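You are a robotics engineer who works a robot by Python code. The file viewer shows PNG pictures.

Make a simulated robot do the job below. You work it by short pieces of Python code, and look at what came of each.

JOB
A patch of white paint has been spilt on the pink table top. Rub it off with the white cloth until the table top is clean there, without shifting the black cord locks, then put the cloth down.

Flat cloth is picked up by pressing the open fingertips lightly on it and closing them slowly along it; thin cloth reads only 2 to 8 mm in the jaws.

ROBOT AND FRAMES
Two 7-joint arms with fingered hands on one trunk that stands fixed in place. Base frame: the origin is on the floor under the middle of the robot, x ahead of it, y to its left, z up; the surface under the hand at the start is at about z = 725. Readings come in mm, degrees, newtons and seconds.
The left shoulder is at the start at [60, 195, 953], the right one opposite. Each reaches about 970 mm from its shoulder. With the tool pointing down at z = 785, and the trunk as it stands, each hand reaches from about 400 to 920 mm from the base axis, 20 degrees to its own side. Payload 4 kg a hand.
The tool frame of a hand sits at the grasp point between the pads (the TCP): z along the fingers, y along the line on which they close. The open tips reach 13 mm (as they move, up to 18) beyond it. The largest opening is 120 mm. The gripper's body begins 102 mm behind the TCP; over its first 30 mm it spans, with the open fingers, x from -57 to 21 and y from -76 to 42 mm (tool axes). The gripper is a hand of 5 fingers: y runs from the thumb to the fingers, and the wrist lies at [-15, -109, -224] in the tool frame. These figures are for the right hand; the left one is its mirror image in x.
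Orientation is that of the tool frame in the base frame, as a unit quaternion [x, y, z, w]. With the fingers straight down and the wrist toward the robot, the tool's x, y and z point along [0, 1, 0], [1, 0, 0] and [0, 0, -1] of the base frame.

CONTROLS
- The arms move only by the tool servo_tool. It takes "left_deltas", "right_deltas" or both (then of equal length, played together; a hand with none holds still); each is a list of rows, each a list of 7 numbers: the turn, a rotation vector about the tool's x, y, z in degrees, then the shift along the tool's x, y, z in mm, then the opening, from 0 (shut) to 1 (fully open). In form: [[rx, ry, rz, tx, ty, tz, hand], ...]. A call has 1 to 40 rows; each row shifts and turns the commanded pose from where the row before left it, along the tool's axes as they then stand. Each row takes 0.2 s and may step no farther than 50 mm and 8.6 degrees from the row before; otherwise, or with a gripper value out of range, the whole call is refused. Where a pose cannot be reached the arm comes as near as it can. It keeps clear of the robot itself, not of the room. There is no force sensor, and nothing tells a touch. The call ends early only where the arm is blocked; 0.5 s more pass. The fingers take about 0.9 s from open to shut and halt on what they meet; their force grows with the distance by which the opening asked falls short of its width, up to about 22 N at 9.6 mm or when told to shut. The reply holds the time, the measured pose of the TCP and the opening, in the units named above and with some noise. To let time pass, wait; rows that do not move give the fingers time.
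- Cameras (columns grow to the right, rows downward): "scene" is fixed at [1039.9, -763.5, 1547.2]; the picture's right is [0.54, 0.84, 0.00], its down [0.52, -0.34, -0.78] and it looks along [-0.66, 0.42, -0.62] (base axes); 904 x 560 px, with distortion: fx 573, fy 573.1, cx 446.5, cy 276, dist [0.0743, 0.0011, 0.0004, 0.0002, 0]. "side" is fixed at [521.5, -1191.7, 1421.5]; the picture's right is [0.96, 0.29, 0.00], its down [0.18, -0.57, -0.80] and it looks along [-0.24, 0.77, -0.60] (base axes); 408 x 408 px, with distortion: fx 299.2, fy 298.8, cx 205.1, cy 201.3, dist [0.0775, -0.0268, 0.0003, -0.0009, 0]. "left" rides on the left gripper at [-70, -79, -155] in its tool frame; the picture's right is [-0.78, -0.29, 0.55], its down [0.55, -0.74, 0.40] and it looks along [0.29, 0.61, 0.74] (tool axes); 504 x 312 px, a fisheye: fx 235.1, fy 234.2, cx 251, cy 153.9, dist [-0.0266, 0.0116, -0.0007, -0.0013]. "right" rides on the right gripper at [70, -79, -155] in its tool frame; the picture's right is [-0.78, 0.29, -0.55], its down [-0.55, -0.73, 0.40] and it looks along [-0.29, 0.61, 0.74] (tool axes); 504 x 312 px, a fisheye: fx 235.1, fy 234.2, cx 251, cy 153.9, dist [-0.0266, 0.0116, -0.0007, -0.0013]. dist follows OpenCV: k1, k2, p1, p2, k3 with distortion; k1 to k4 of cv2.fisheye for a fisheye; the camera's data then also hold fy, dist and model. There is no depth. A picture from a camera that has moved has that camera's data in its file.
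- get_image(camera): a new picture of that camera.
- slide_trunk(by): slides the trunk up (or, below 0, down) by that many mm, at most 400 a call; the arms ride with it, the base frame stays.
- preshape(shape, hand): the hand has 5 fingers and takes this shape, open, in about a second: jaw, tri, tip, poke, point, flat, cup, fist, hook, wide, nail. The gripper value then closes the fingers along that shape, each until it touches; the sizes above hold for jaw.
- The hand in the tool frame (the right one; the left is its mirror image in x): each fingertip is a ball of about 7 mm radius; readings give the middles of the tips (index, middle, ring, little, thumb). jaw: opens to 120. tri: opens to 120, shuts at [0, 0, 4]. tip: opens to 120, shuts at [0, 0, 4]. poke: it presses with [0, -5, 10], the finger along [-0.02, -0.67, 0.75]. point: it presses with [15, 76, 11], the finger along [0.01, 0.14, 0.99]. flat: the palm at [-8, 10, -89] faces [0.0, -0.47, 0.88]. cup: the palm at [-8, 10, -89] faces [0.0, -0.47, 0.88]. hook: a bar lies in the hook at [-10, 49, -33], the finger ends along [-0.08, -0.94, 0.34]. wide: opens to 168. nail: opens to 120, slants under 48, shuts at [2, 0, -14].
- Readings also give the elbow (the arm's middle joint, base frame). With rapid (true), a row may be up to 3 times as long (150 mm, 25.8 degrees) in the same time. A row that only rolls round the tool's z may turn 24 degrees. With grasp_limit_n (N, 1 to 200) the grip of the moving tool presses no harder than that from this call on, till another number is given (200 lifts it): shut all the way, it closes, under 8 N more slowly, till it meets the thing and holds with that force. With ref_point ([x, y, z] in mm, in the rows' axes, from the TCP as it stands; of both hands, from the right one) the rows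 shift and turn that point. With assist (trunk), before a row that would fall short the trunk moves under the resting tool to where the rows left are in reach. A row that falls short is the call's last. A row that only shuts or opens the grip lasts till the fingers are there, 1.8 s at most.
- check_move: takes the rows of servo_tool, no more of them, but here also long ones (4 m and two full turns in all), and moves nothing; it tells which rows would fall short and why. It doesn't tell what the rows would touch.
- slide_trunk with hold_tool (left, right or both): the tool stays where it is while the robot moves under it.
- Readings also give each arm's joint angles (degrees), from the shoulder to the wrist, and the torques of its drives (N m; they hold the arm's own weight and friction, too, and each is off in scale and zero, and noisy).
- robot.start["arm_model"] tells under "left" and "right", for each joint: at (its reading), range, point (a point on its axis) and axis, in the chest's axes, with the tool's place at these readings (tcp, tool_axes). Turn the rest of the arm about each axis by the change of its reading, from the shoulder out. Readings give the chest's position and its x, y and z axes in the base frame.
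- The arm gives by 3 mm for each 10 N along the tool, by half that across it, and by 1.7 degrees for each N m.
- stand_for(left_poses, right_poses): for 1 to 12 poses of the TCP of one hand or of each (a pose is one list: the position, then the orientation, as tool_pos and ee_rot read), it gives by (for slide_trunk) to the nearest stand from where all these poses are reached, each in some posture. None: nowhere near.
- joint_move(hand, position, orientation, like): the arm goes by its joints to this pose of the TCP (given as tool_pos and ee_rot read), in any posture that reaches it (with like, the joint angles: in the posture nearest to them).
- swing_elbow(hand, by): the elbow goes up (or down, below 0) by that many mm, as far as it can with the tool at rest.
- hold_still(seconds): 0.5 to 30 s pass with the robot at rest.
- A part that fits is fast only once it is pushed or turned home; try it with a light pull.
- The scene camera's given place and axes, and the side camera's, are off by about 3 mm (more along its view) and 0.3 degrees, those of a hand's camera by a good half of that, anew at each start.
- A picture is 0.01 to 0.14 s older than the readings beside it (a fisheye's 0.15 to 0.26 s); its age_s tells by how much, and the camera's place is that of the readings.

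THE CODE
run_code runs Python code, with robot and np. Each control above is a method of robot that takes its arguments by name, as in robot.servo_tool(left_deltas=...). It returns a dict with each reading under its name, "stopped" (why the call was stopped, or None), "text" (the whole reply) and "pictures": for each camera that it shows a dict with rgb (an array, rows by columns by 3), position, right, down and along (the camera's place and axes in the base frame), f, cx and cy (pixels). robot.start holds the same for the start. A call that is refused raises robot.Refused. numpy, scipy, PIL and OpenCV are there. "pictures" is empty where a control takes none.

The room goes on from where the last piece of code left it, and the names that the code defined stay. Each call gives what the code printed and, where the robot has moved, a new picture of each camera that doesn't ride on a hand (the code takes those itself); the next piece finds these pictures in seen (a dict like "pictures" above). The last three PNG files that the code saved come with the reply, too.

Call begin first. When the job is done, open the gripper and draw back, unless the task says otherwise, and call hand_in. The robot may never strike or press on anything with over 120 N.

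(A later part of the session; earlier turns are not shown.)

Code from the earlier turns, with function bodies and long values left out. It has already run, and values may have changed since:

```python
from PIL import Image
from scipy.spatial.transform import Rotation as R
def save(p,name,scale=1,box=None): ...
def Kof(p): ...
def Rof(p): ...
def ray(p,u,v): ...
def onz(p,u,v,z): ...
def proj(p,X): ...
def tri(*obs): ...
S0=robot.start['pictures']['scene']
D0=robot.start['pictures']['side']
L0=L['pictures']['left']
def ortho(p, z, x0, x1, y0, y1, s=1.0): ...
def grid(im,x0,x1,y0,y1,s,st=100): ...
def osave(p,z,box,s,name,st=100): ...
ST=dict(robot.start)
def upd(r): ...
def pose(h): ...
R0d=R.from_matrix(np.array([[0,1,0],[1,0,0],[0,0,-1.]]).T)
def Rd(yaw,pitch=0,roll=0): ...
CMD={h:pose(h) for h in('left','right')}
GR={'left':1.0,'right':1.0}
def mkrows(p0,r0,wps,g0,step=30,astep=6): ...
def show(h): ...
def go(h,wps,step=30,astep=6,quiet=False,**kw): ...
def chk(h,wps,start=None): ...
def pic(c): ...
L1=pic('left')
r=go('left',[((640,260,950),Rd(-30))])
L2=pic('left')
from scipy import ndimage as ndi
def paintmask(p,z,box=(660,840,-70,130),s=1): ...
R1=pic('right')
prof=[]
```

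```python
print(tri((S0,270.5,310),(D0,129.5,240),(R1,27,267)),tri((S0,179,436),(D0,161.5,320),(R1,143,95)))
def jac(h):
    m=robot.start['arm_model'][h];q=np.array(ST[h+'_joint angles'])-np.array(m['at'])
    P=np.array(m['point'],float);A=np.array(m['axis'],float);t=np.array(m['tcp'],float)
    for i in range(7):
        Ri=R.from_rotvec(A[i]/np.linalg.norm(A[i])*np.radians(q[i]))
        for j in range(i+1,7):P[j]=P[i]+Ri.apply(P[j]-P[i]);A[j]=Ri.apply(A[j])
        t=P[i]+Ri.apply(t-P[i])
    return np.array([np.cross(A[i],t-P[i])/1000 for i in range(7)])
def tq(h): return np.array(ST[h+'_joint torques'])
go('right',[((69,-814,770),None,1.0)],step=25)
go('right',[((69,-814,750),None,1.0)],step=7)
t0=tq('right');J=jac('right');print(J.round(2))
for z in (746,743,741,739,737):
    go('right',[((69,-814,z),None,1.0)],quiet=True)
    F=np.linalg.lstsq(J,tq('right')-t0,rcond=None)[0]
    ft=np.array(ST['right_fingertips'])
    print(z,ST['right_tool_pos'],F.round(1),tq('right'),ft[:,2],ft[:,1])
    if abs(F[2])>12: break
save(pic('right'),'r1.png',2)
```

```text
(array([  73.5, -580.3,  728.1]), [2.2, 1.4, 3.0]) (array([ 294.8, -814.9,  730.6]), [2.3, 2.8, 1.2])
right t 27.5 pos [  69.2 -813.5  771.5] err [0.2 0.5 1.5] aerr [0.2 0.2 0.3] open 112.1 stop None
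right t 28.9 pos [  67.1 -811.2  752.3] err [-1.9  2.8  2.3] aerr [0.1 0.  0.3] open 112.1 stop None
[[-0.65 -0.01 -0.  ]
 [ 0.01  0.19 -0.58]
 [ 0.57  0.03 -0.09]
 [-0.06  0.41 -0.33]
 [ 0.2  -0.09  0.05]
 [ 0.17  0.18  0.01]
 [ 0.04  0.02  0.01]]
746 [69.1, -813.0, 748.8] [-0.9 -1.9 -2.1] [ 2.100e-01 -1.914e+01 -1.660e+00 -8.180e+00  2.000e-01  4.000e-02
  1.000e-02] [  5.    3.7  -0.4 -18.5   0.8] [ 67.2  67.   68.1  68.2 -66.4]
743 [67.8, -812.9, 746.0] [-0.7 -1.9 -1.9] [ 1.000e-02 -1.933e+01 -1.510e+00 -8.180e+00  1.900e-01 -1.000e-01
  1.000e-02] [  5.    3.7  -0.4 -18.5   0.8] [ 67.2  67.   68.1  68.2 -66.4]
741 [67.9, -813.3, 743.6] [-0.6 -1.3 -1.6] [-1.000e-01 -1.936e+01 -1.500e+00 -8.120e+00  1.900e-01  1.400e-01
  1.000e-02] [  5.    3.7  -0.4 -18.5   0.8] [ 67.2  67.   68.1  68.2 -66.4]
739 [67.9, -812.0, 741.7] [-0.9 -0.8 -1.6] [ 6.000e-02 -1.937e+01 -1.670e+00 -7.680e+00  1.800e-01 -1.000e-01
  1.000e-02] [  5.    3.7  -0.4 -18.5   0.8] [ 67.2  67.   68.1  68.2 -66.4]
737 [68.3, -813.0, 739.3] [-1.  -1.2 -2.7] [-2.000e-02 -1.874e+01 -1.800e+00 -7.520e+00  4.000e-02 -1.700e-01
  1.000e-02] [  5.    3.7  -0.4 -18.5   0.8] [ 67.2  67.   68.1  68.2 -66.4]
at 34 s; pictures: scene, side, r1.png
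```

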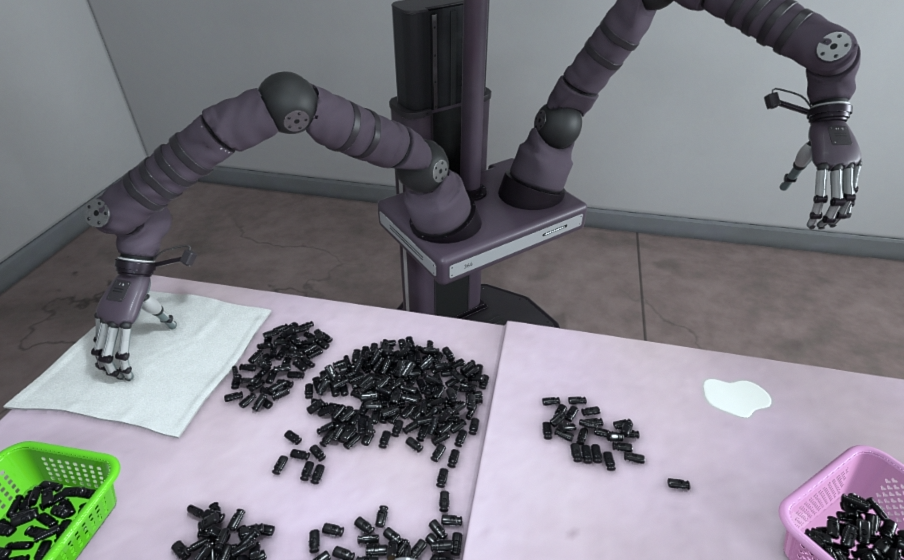

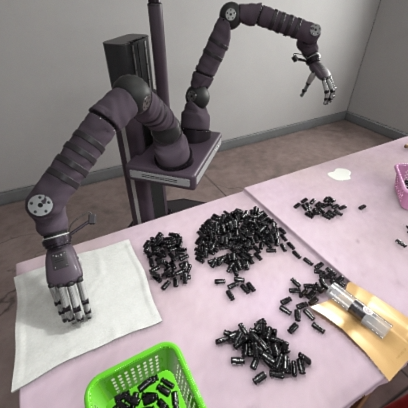

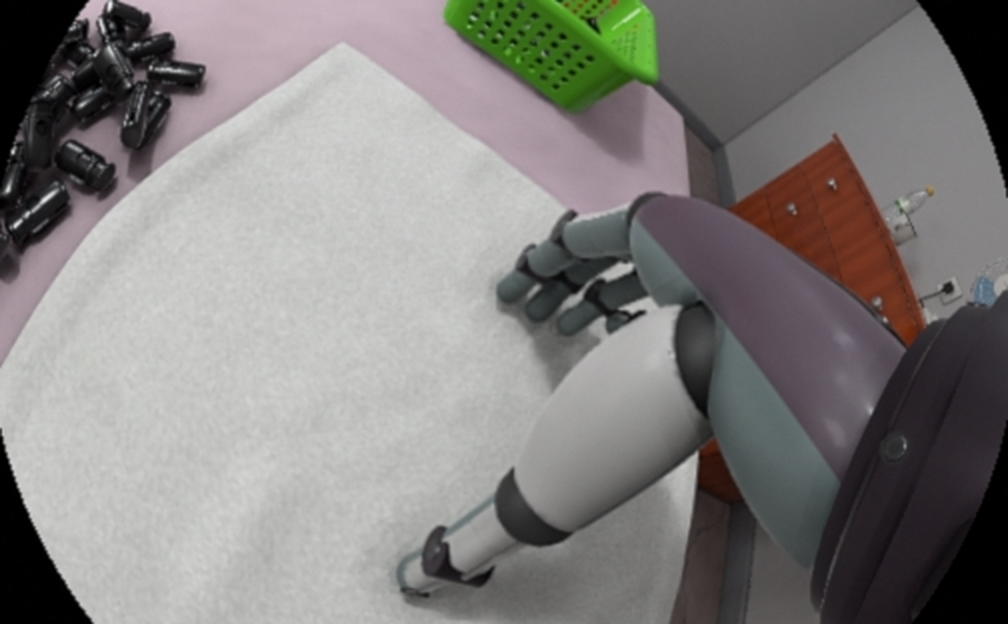

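```python
np.set_printoptions(suppress=True,linewidth=200)
for z in (735.5,734,732.5,731):
    go('right',[((69,-814,z),None,1.0)],quiet=True)
    F=np.linalg.lstsq(J,tq('right')-t0,rcond=None)[0]
    ft=np.array(ST['right_fingertips'])
    print(z,ST['right_tool_pos'],F.round(1),tq('right'),ft[:,2],ft[:,1])
    if abs(F[2])>9: break
show('right')
save(pic('right'),'r1.png',2)
```

```text
735.5 [68.0, -811.2, 739.9] [-1.6 -1.4 -4.3] [  0.53 -17.93  -1.72  -6.99  -0.15  -0.41  -0.02] [  5.    3.7  -0.4 -18.5   0.8] [ 67.2  67.   68.1  68.2 -66.4]
734 [68.6, -811.3, 739.7] [-0.7  0.2 -3.6] [ -0.3  -18.09  -1.42  -6.52  -0.18  -0.22  -0.04] [  5.    3.7  -0.4 -18.5   0.8] [ 67.2  67.   68.1  68.2 -66.4]
732.5 [67.2, -812.7, 737.9] [-1.6 -1.3 -7.6] [  0.43 -16.06  -1.47  -5.83  -0.41  -0.61  -0.05] [  5.    3.7  -0.4 -18.5   0.8] [ 67.2  67.   68.1  68.2 -66.4]
731 [66.7, -813.2, 737.9] [-0.9 -1.  -9.2] [ -0.31 -15.07  -1.18  -5.16  -0.53  -0.64   0.03] [  5.    5.2  -0.4 -18.5   1.9] [ 67.2  67.2  68.1  68.2 -65.6]
right t 39.0 pos [  66.7 -813.2  737.9] err [-2.3  0.8  6.9] aerr [-0.8 -0.1  0.2] open 112.1 stop None
at 40 s; pictures: scene, side, r1.png
```

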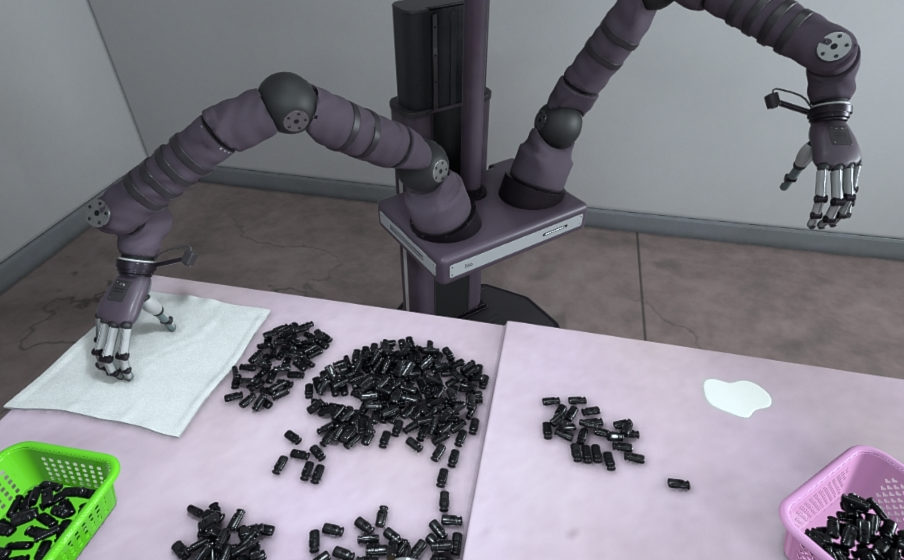

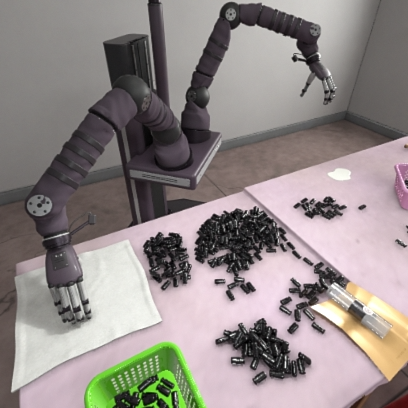

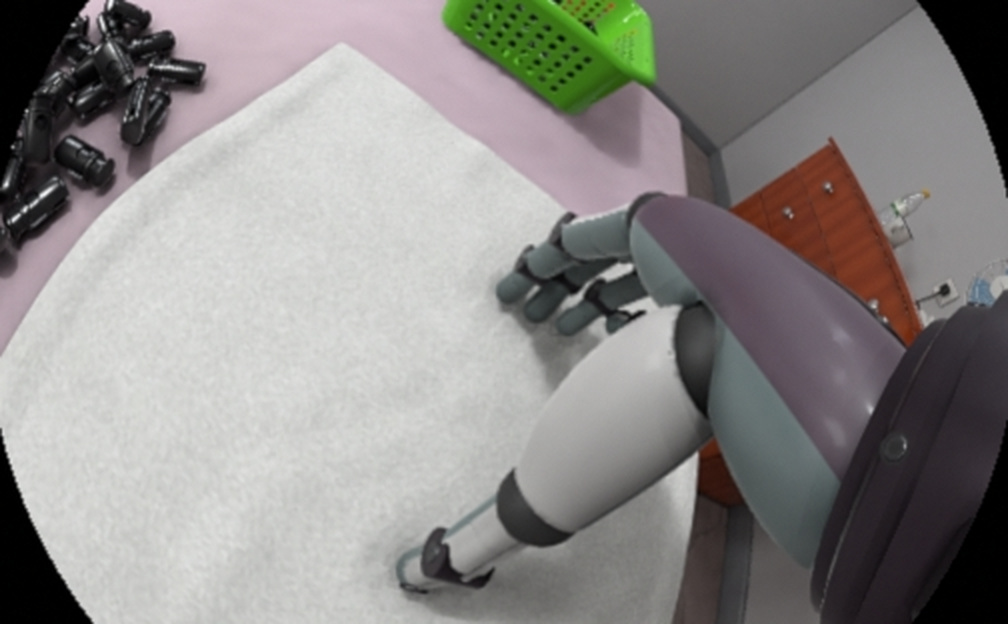

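```python
def stat(h='right'):
    F=np.linalg.lstsq(jac(h),tq(h)-t0,rcond=None)[0]
    print('cmd',CMD[h][0].round(1),'pos',ST[h+'_tool_pos'],'F',F.round(1),'open',ST[h+'_opening'],'aerr',np.degrees((CMD[h][1].inv()*pose(h)[1]).as_rotvec()).round(1))
go('right',[((69,-814,731.5),Rd(-47,-1.0),1.0)],quiet=True);stat()
go('right',[((69,-814,731.5),None,0.5,12)],quiet=True);stat();print(ST['right_fingertips'])
save(pic('right'),'r1.png',2)
go('right',[((69,-814,732),None,0.0,14),((69,-814,732),None,0.0,3)],quiet=True);stat();print(ST['right_fingertips'])
save(pic('right'),'r2.png',2)
```

```text
cmd [  69.  -814.   731.5] pos [67.5, -812.6, 738.4] F [ -1.3  -2.6 -10.3] open 110.2 aerr [ 0.  -0.4 -0.1]
cmd [  69.  -814.   731.5] pos [64.4, -811.7, 739.5] F [  1.6  -2.3 -10.5] open 55.8 aerr [ 0.4 -0.1  0.3]
[[5.4, 30.3, 3.6], [-11.0, 32.8, 4.5], [-27.9, 32.1, 0.2], [-43.2, 34.7, -15.3], [0.0, -33.2, 3.6]]
cmd [  69. -814.  732.] pos [68.1, -813.0, 739.9] F [-1.7  1.9 -8.9] open 7.9 aerr [-0.3 -0.   0.2]
[[5.2, 10.3, 4.3], [-11.5, 10.4, 5.0], [-27.7, 6.7, 0.2], [-42.6, 7.9, -15.1], [1.0, -8.9, 1.1]]
at 58 s; pictures: scene, side, r1.png, r2.png
```

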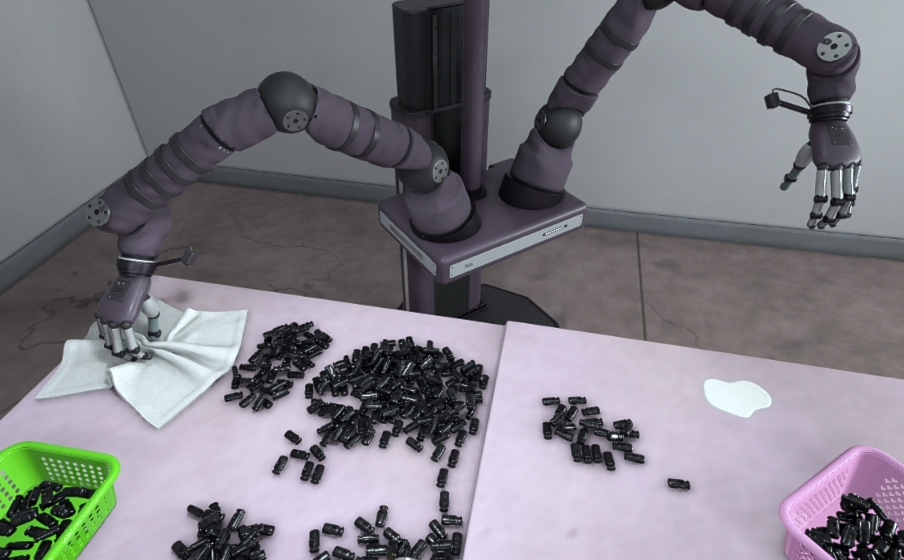

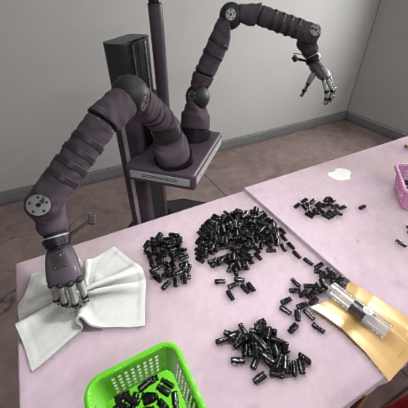

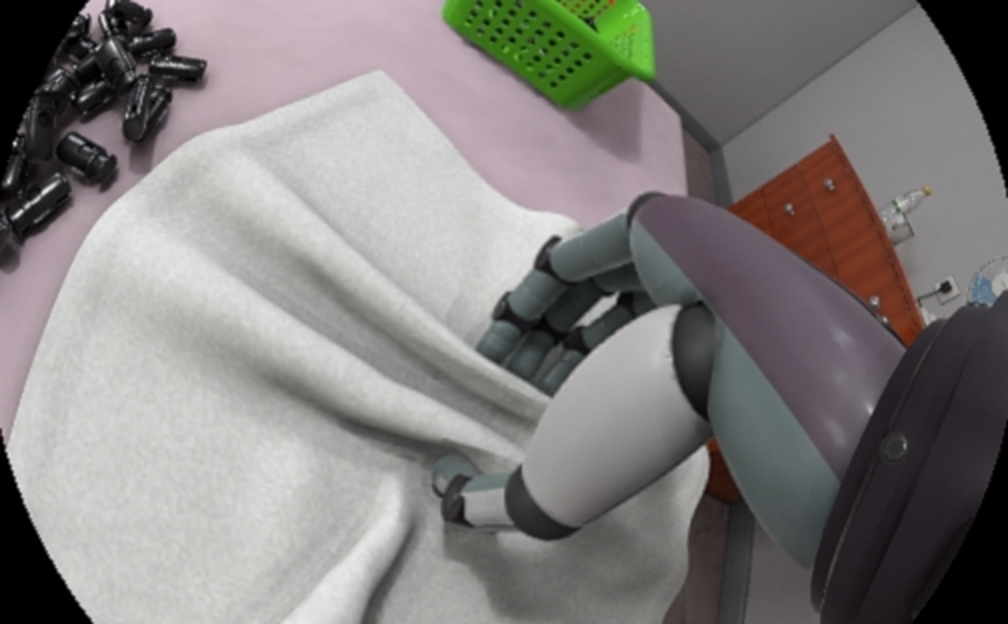

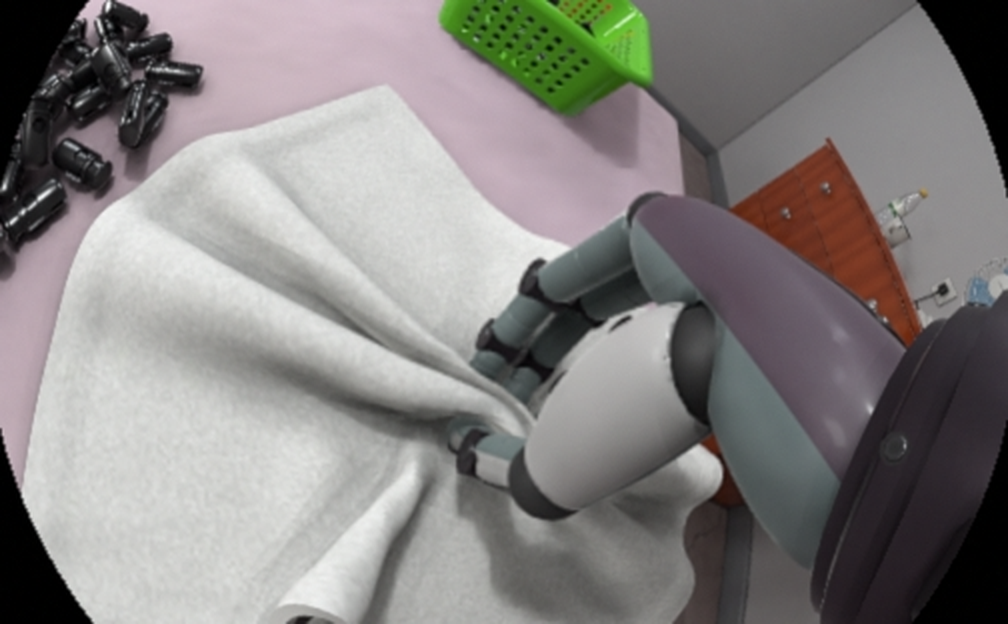

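```python
go('right',[((69,-814,790),Rd(-47))],step=8);stat()
save(pic('right'),'r1.png',2)
go('right',[((69,-814,1000),Rd(-47))],step=15);stat()
save(pic('right'),'r2.png',2)
```

```text
right t 60.5 pos [  67.9 -812.5  790.9] err [-1.1  1.5  0.9] aerr [ 0.1 -0.1  0.3] open 5.7 stop None
cmd [  69. -814.  790.] pos [67.9, -812.5, 790.9] F [-0.9 -3.7 -3.3] open 5.7 aerr [ 0.1 -0.1  0.3]
right t 63.8 pos [  66.4 -812.8 1001.2] err [-2.6  1.2  1.2] aerr [ 0.1 -0.1  0.3] open 5.7 stop None
cmd [  69. -814. 1000.] pos [66.4, -812.8, 1001.2] F [ 0.6 -9.3 -4.4] open 5.7 aerr [ 0.1 -0.1  0.3]
at 65 s; pictures: scene, side, r1.png, r2.png
```

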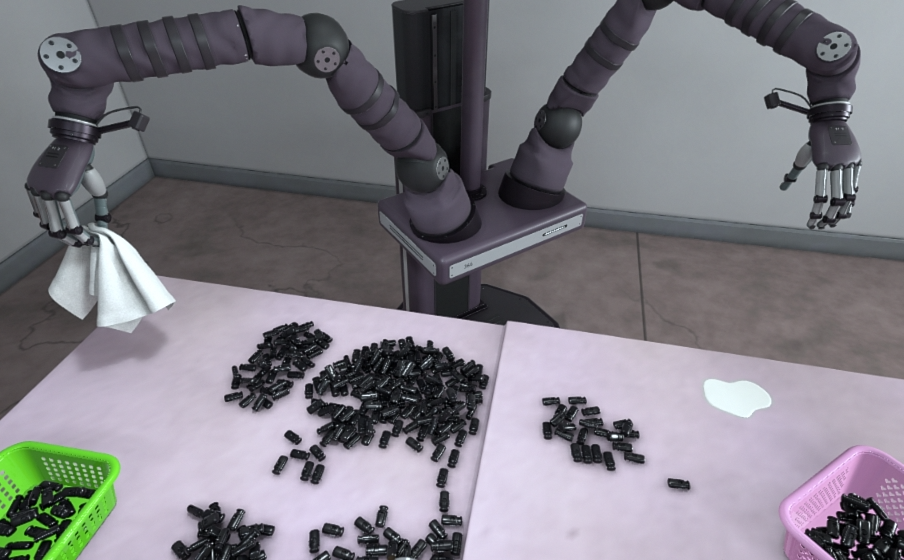

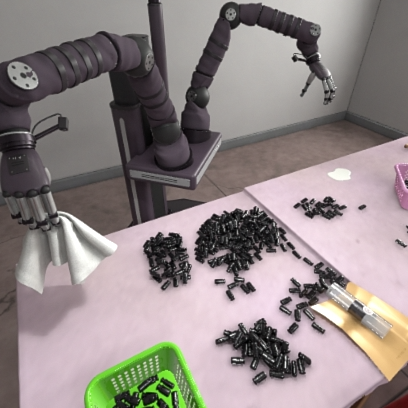

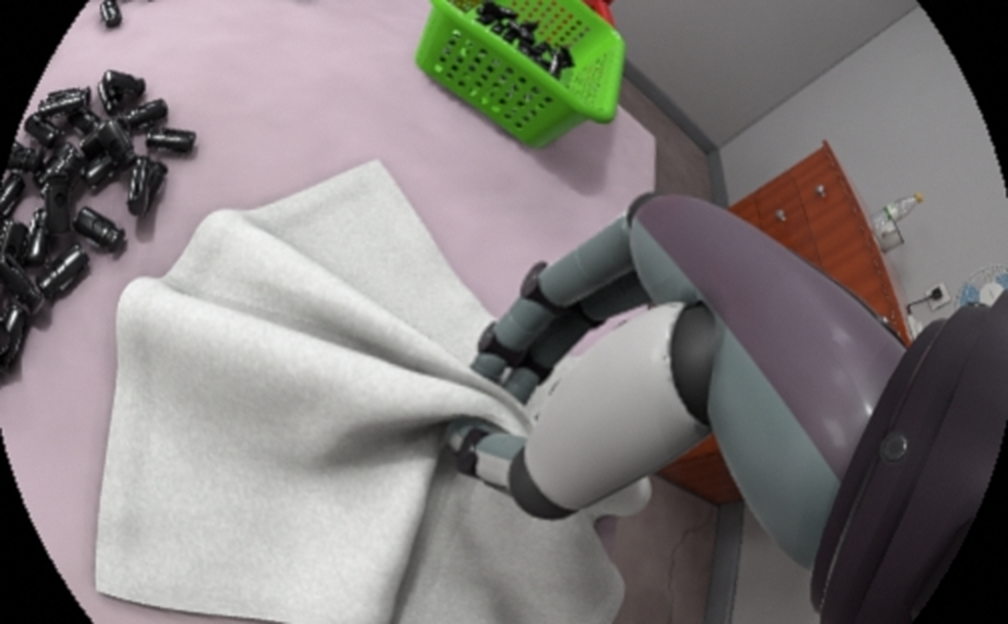

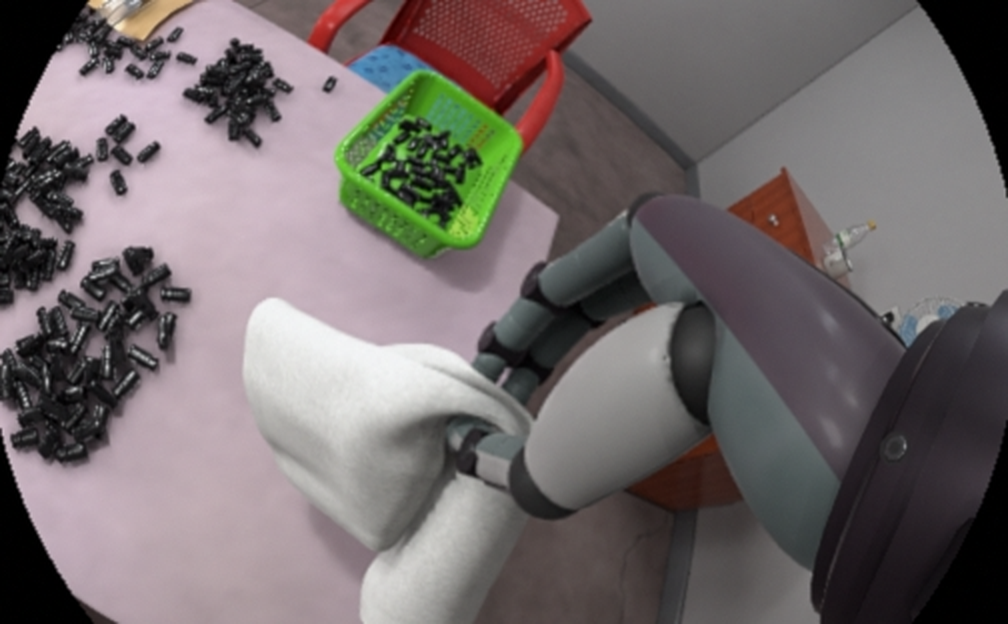

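```python
go('left',[((640,500,950),Rd(-45))])
path=[((69,-814,1060),Rd(-47)),((380,-560,1060),Rd(-20)),((560,-180,1060),Rd(10)),((610,190,1050),Rd(30))]
chk('right',path+[((610,190,790),Rd(30)),((750,28,760),Rd(30))])
```

```text
left t 69.4 pos [640.1 500.4 950.3] err [0.1 0.4 0.3] aerr [-0.1 -0.1  0.1] open 119.6 stop None
every row is in reach
right fingertips at the last pose, as now bent (base frame): [[758.0, 37.0, 756.0], [765.0, 23.0, 756.0], [770.0, 5.0, 760.0], [779.0, -7.0, 776.0], [743.0, 24.0, 758.0]]
at 70 s; pictures: scene, side
```

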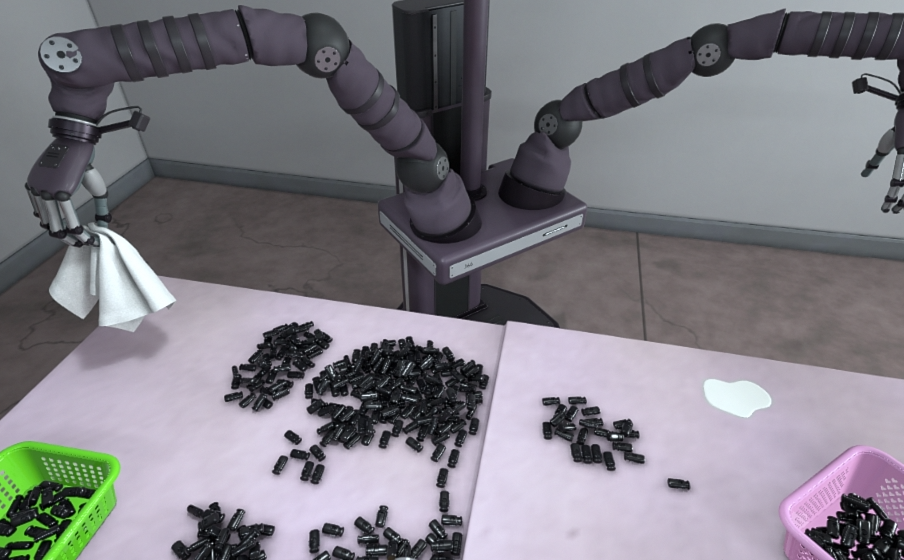

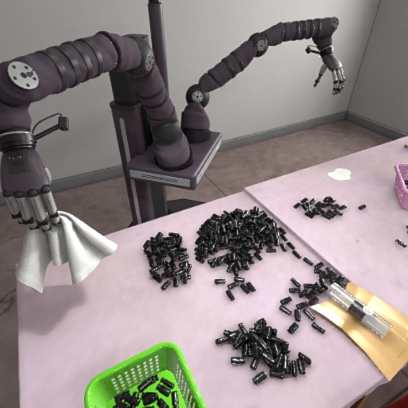

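```python
go('right',path[:1],step=20,astep=4)
print(ST['right_opening'])
go('right',path[1:3],step=25,astep=4)
if ST['right_opening']>2 and not ST['stopped']:
    go('right',path[3:],step=25,astep=4)
print(ST['right_joint angles'],ST['chest position'])
save(pic('right'),'r1.png',2);save(pic('left'),'l1.png',2)
```

```text
right t 72.2 pos [  67.1 -813.5 1060.7] err [-1.9  0.5  0.7] aerr [ 0.1 -0.1  0.3] open 5.7 stop None
5.7
right t 80.5 pos [ 561.3 -180.5 1058.5] err [ 1.3 -0.5 -1.5] aerr [-0.1 -0.1  0.2] open 5.5 stop None
right t 84.9 pos [ 608.9  189.6 1046.8] err [-1.1 -0.4 -3.2] aerr [0.2 0.  0.5] open 4.2 stop None
[-16.3, 46.4, 50.9, 75.4, -67.9, 64.7, 43.8] [2.2, 2.1, 953.4]
at 87 s; pictures: scene, side, r1.png, l1.png
```

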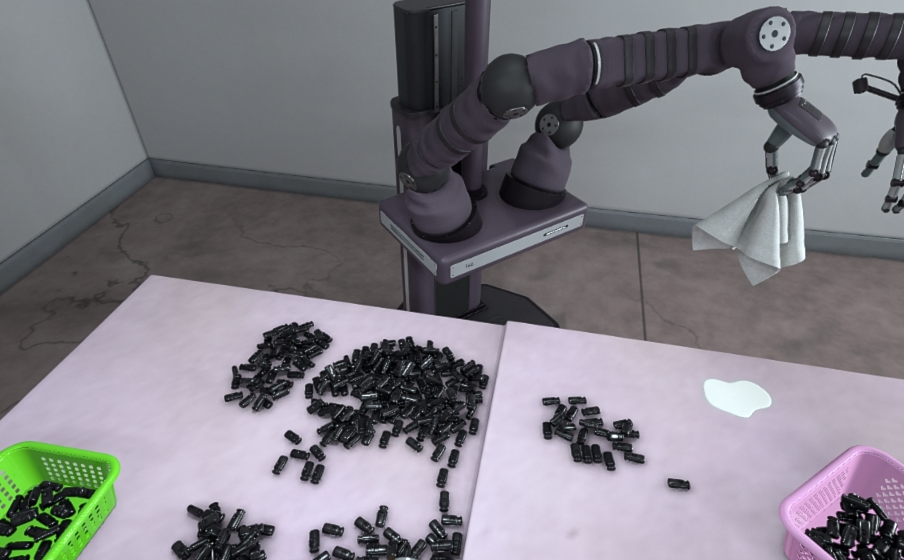

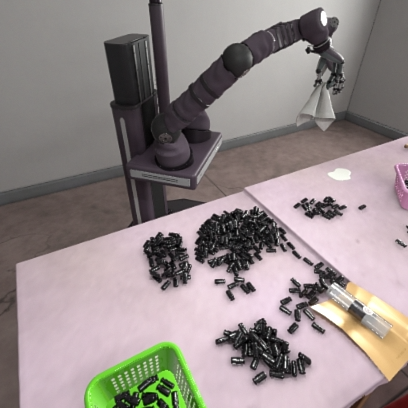

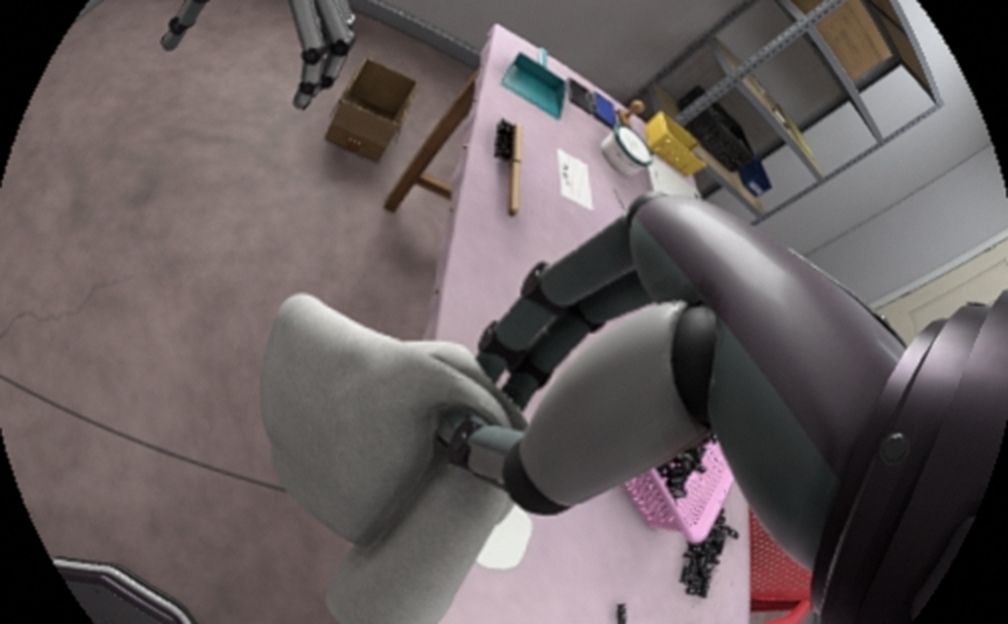

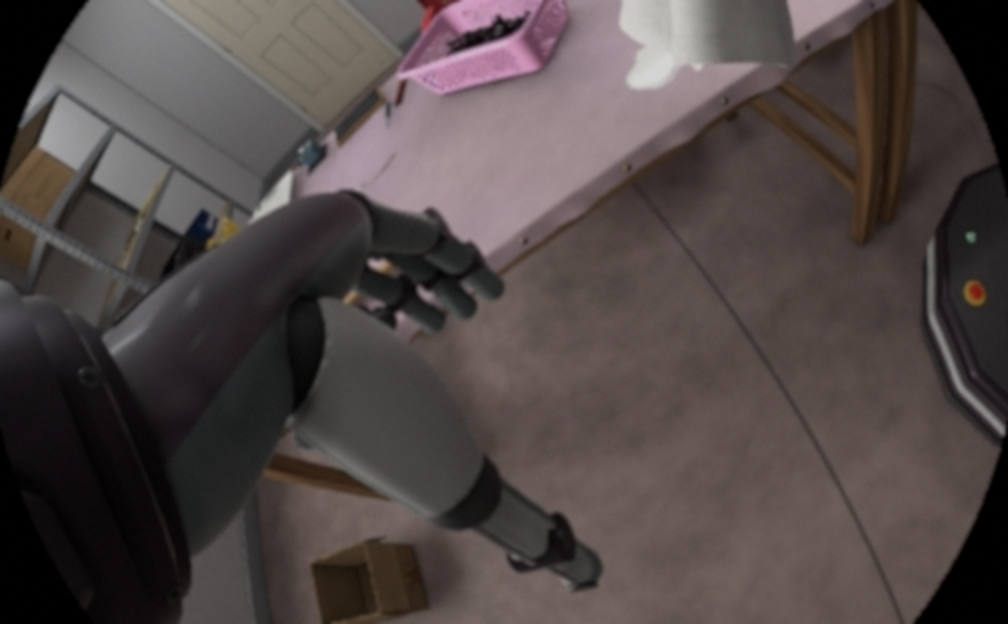

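```python
print(ST['right_fingertips'],ST['right_opening'])
r=upd(robot.hold_still(seconds=0.5));print(ST['right_fingertips'],ST['right_opening'])
save(seen['scene'],'s.png',5,(680,80,880,300))
save(pic('right'),'r1.png',5,(170,130,330,290))
```

```text
[[5.3, 11.9, 5.3], [-10.8, 7.7, 4.6], [-28.4, 2.3, -0.2], [-42.9, 6.0, -14.6], [5.9, -7.7, 3.2]] 4.2
[[5.3, 11.9, 5.3], [-10.8, 7.7, 4.6], [-28.4, 2.3, -0.2], [-42.9, 6.0, -14.6], [5.9, -7.7, 3.2]] 4.2
at 89 s; pictures: scene, side, s.png, r1.png
```

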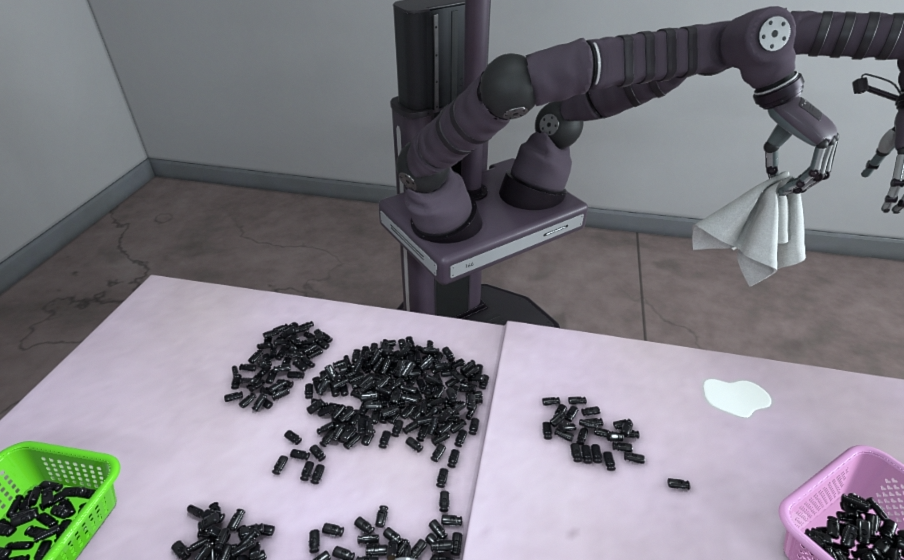

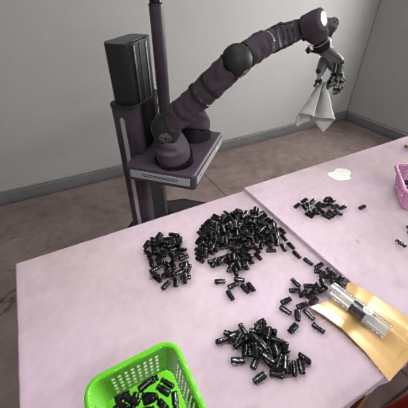

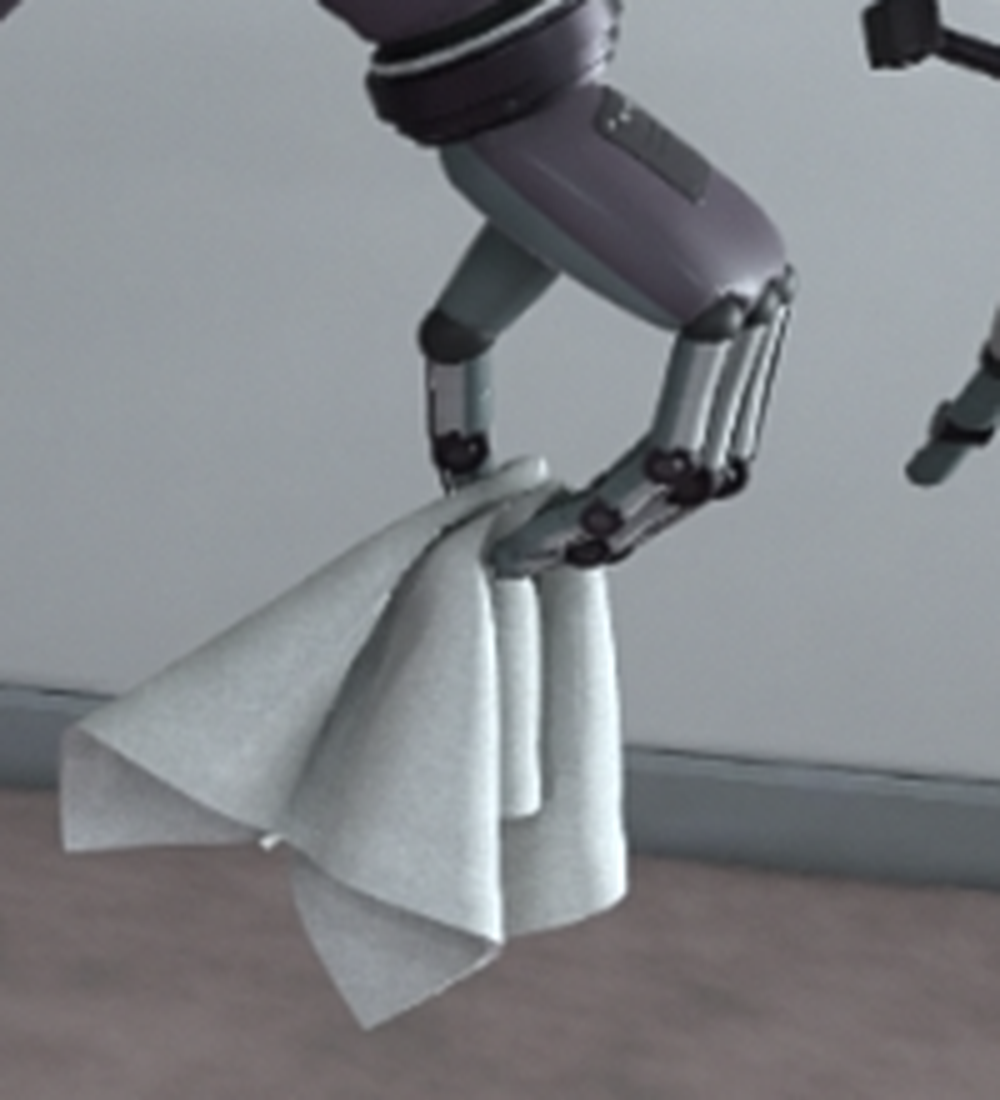

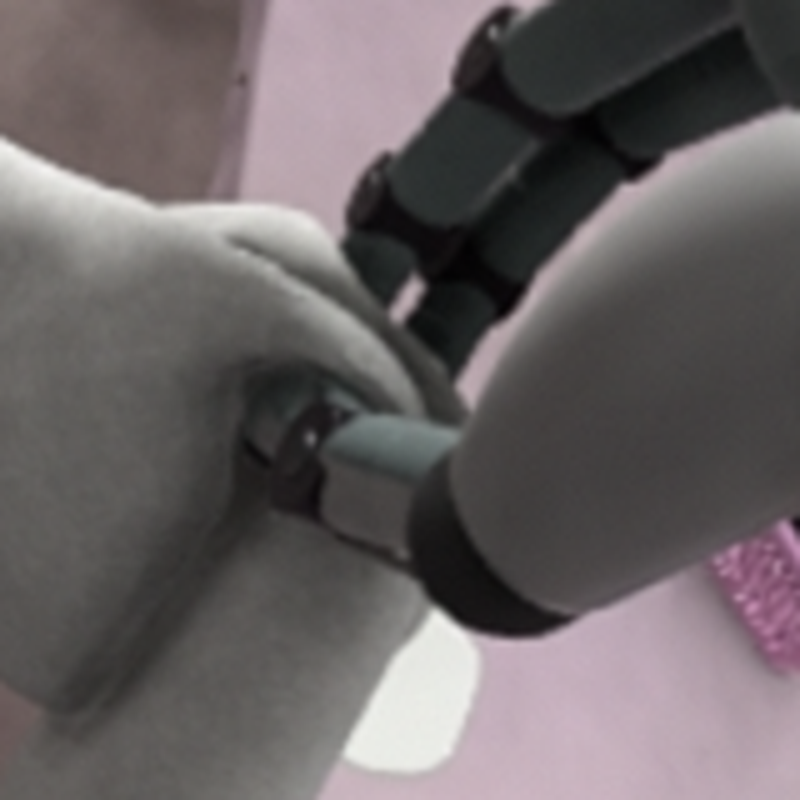

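```python
go('right',[((635,180,825),Rd(30)),((715,100,795),Rd(30))],step=22)
print(ST['right_fingertips'],ST['right_joint angles'])
save(pic('right'),'r1.png',2);save(pic('left'),'l1.png',2)
save(pic('scene'),'s.png',3,(540,230,904,530))
```

```text
right t 92.4 pos [715.2  98.4 794.7] err [ 0.2 -1.6 -0.3] aerr [0.1 0.2 0.5] open 4.0 stop None
[[5.3, 11.9, 5.3], [-10.8, 7.7, 4.6], [-28.4, 2.3, -0.2], [-42.9, 6.0, -14.6], [5.9, -7.7, 3.2]] [-1.5, 58.2, 36.1, 86.0, -84.2, 36.8, 49.1]
at 95 s; pictures: scene, side, r1.png, l1.png, s.png
```

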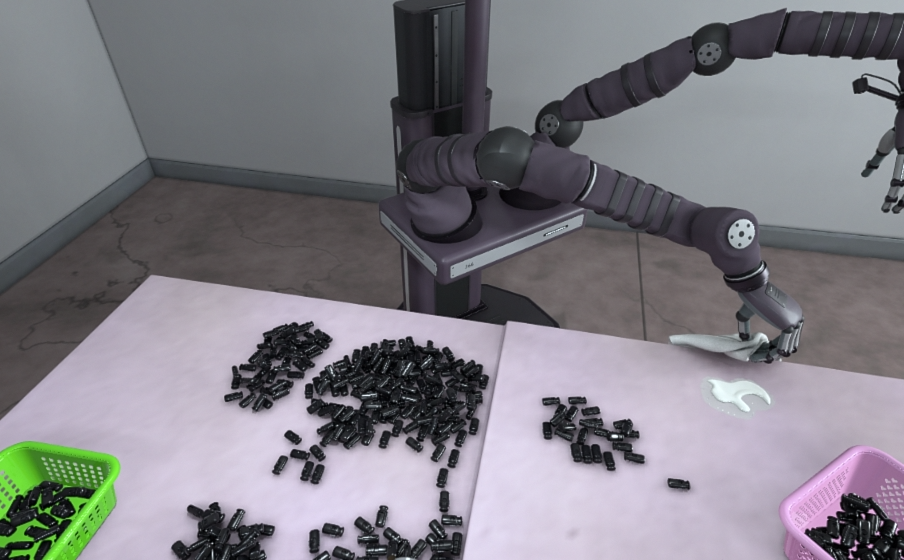

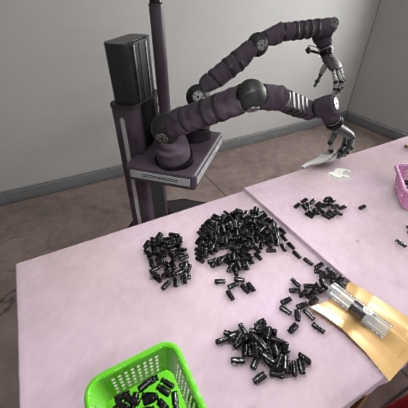

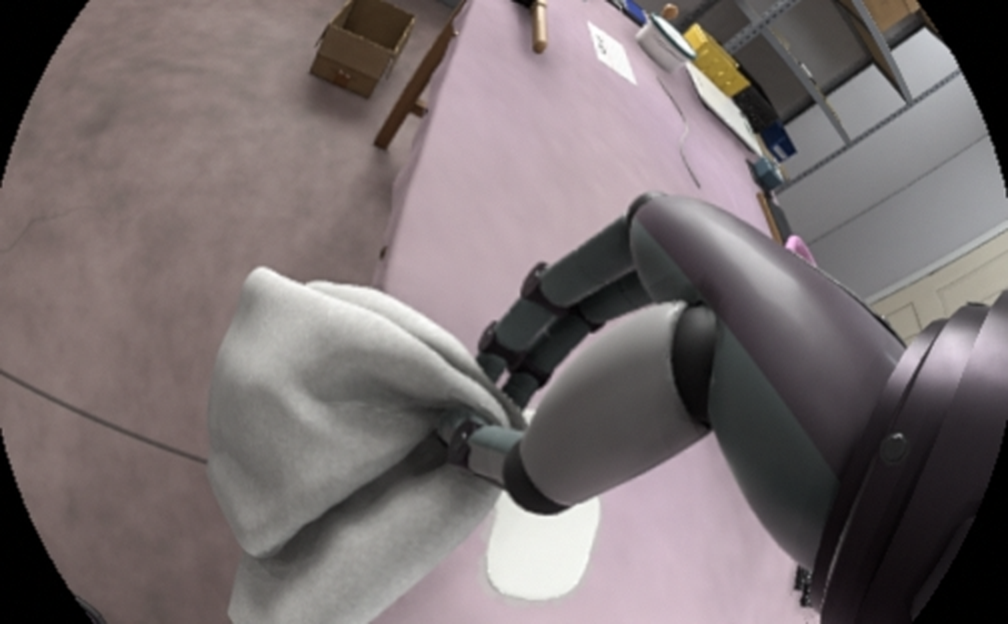

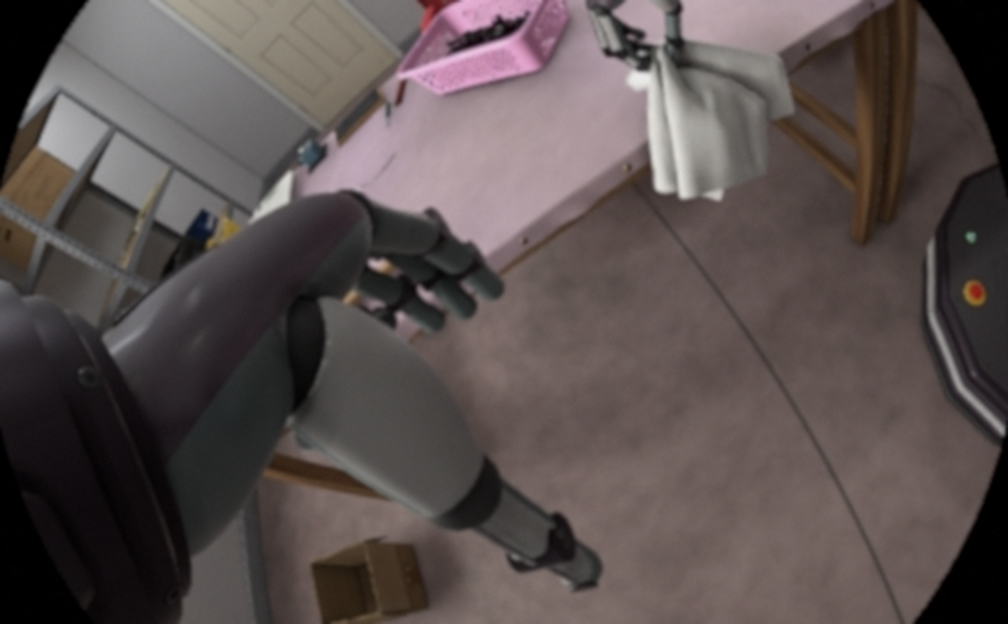

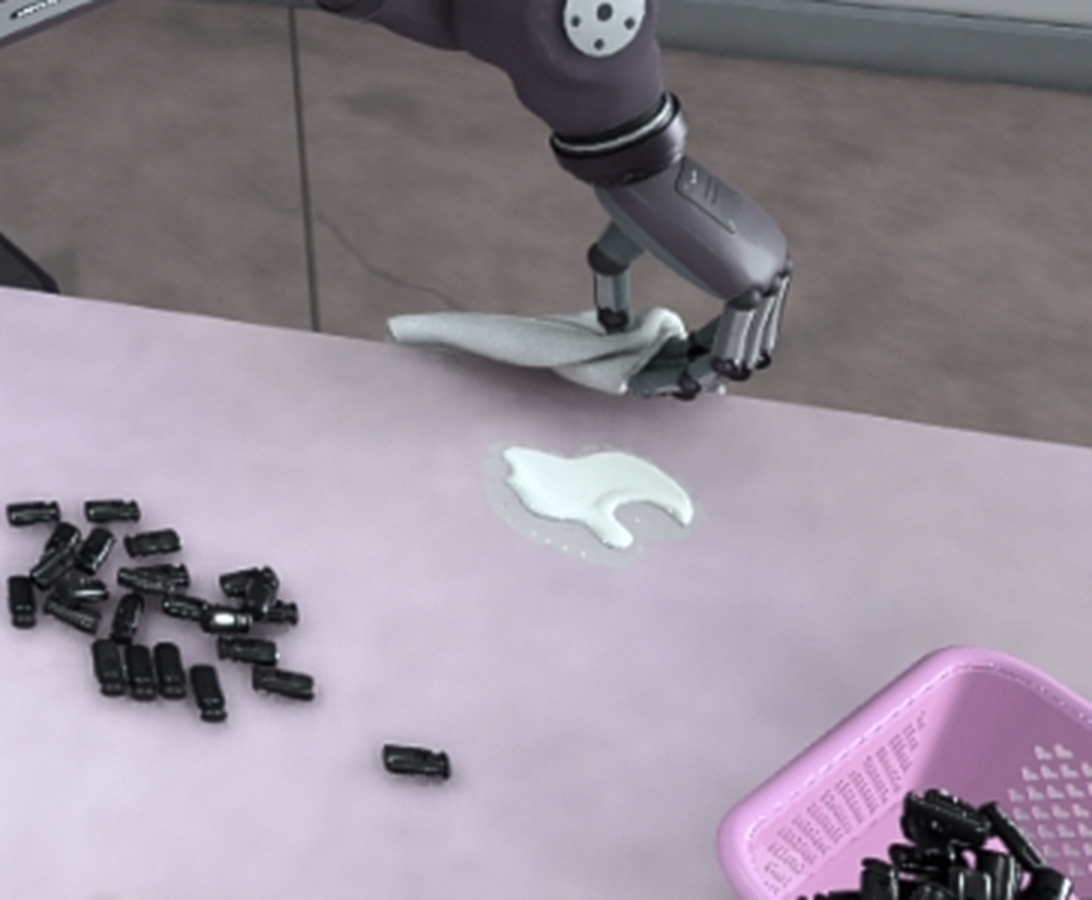

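```python
PB=(660,840,-70,130)
def multi(ps,name,box=PB,s=3,z=741):
    ims=[grid(ortho(p,z,*box,s),*box,s,50) for p in ps]
    Image.fromarray(np.concatenate(ims,1)).save(name)
Sn=pic('scene');Rn=pic('right');Dn=pic('side')
multi([S0,Sn,Rn],'m.png');multi([L1,D0,Dn],'m2.png')
```

```text
at 95 s; pictures: m.png, m2.png
```

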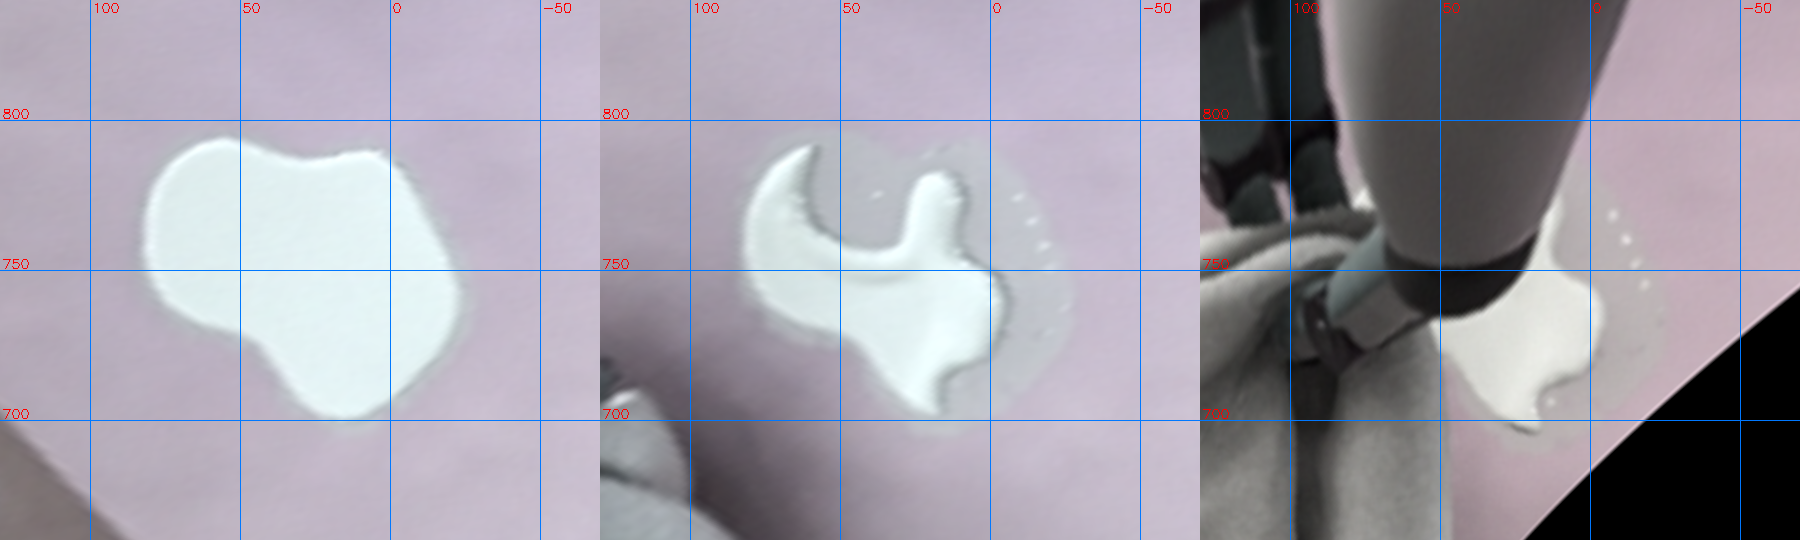

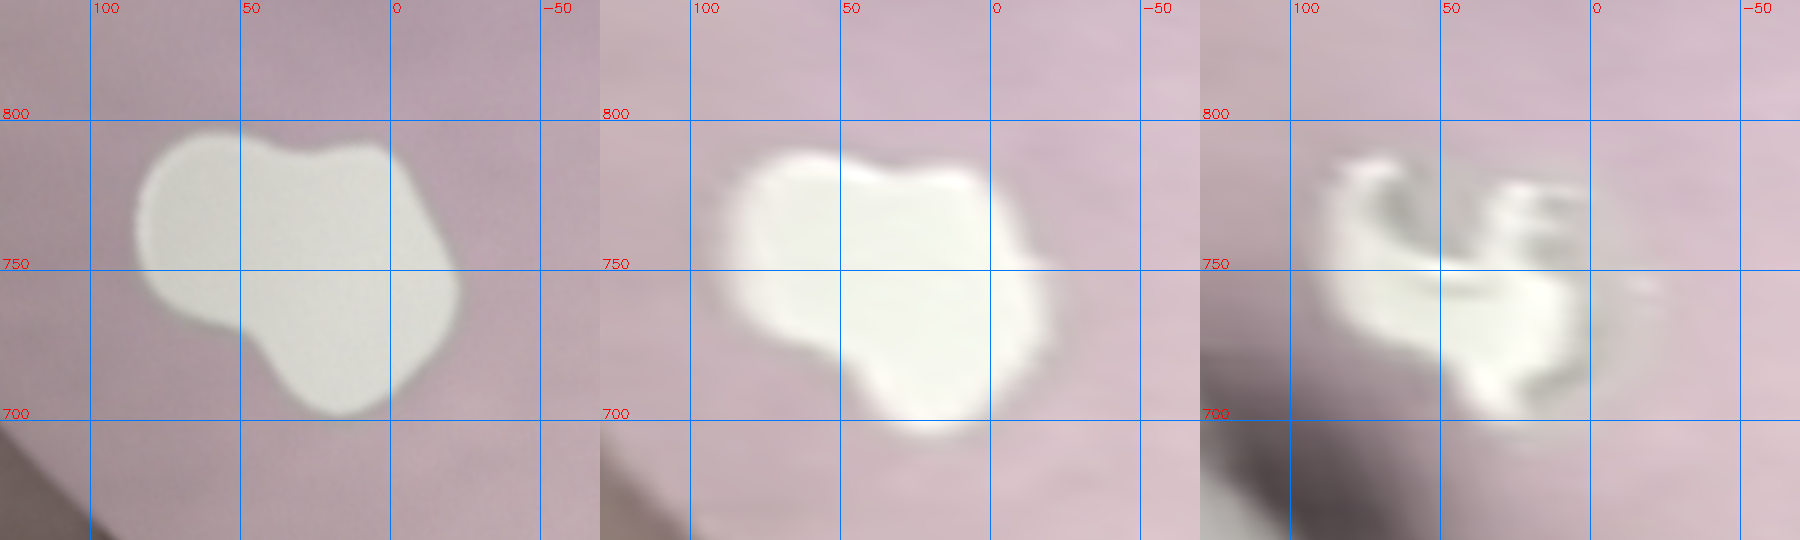

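```python
upd(robot.hold_still(seconds=1.5))
Sn2=pic('scene');Rn2=pic('right')
multi([Sn,Sn2,Rn2],'m.png')
save(Rn2,'r1.png',2)
```

```text
at 97 s; pictures: scene, side, m.png, r1.png
```

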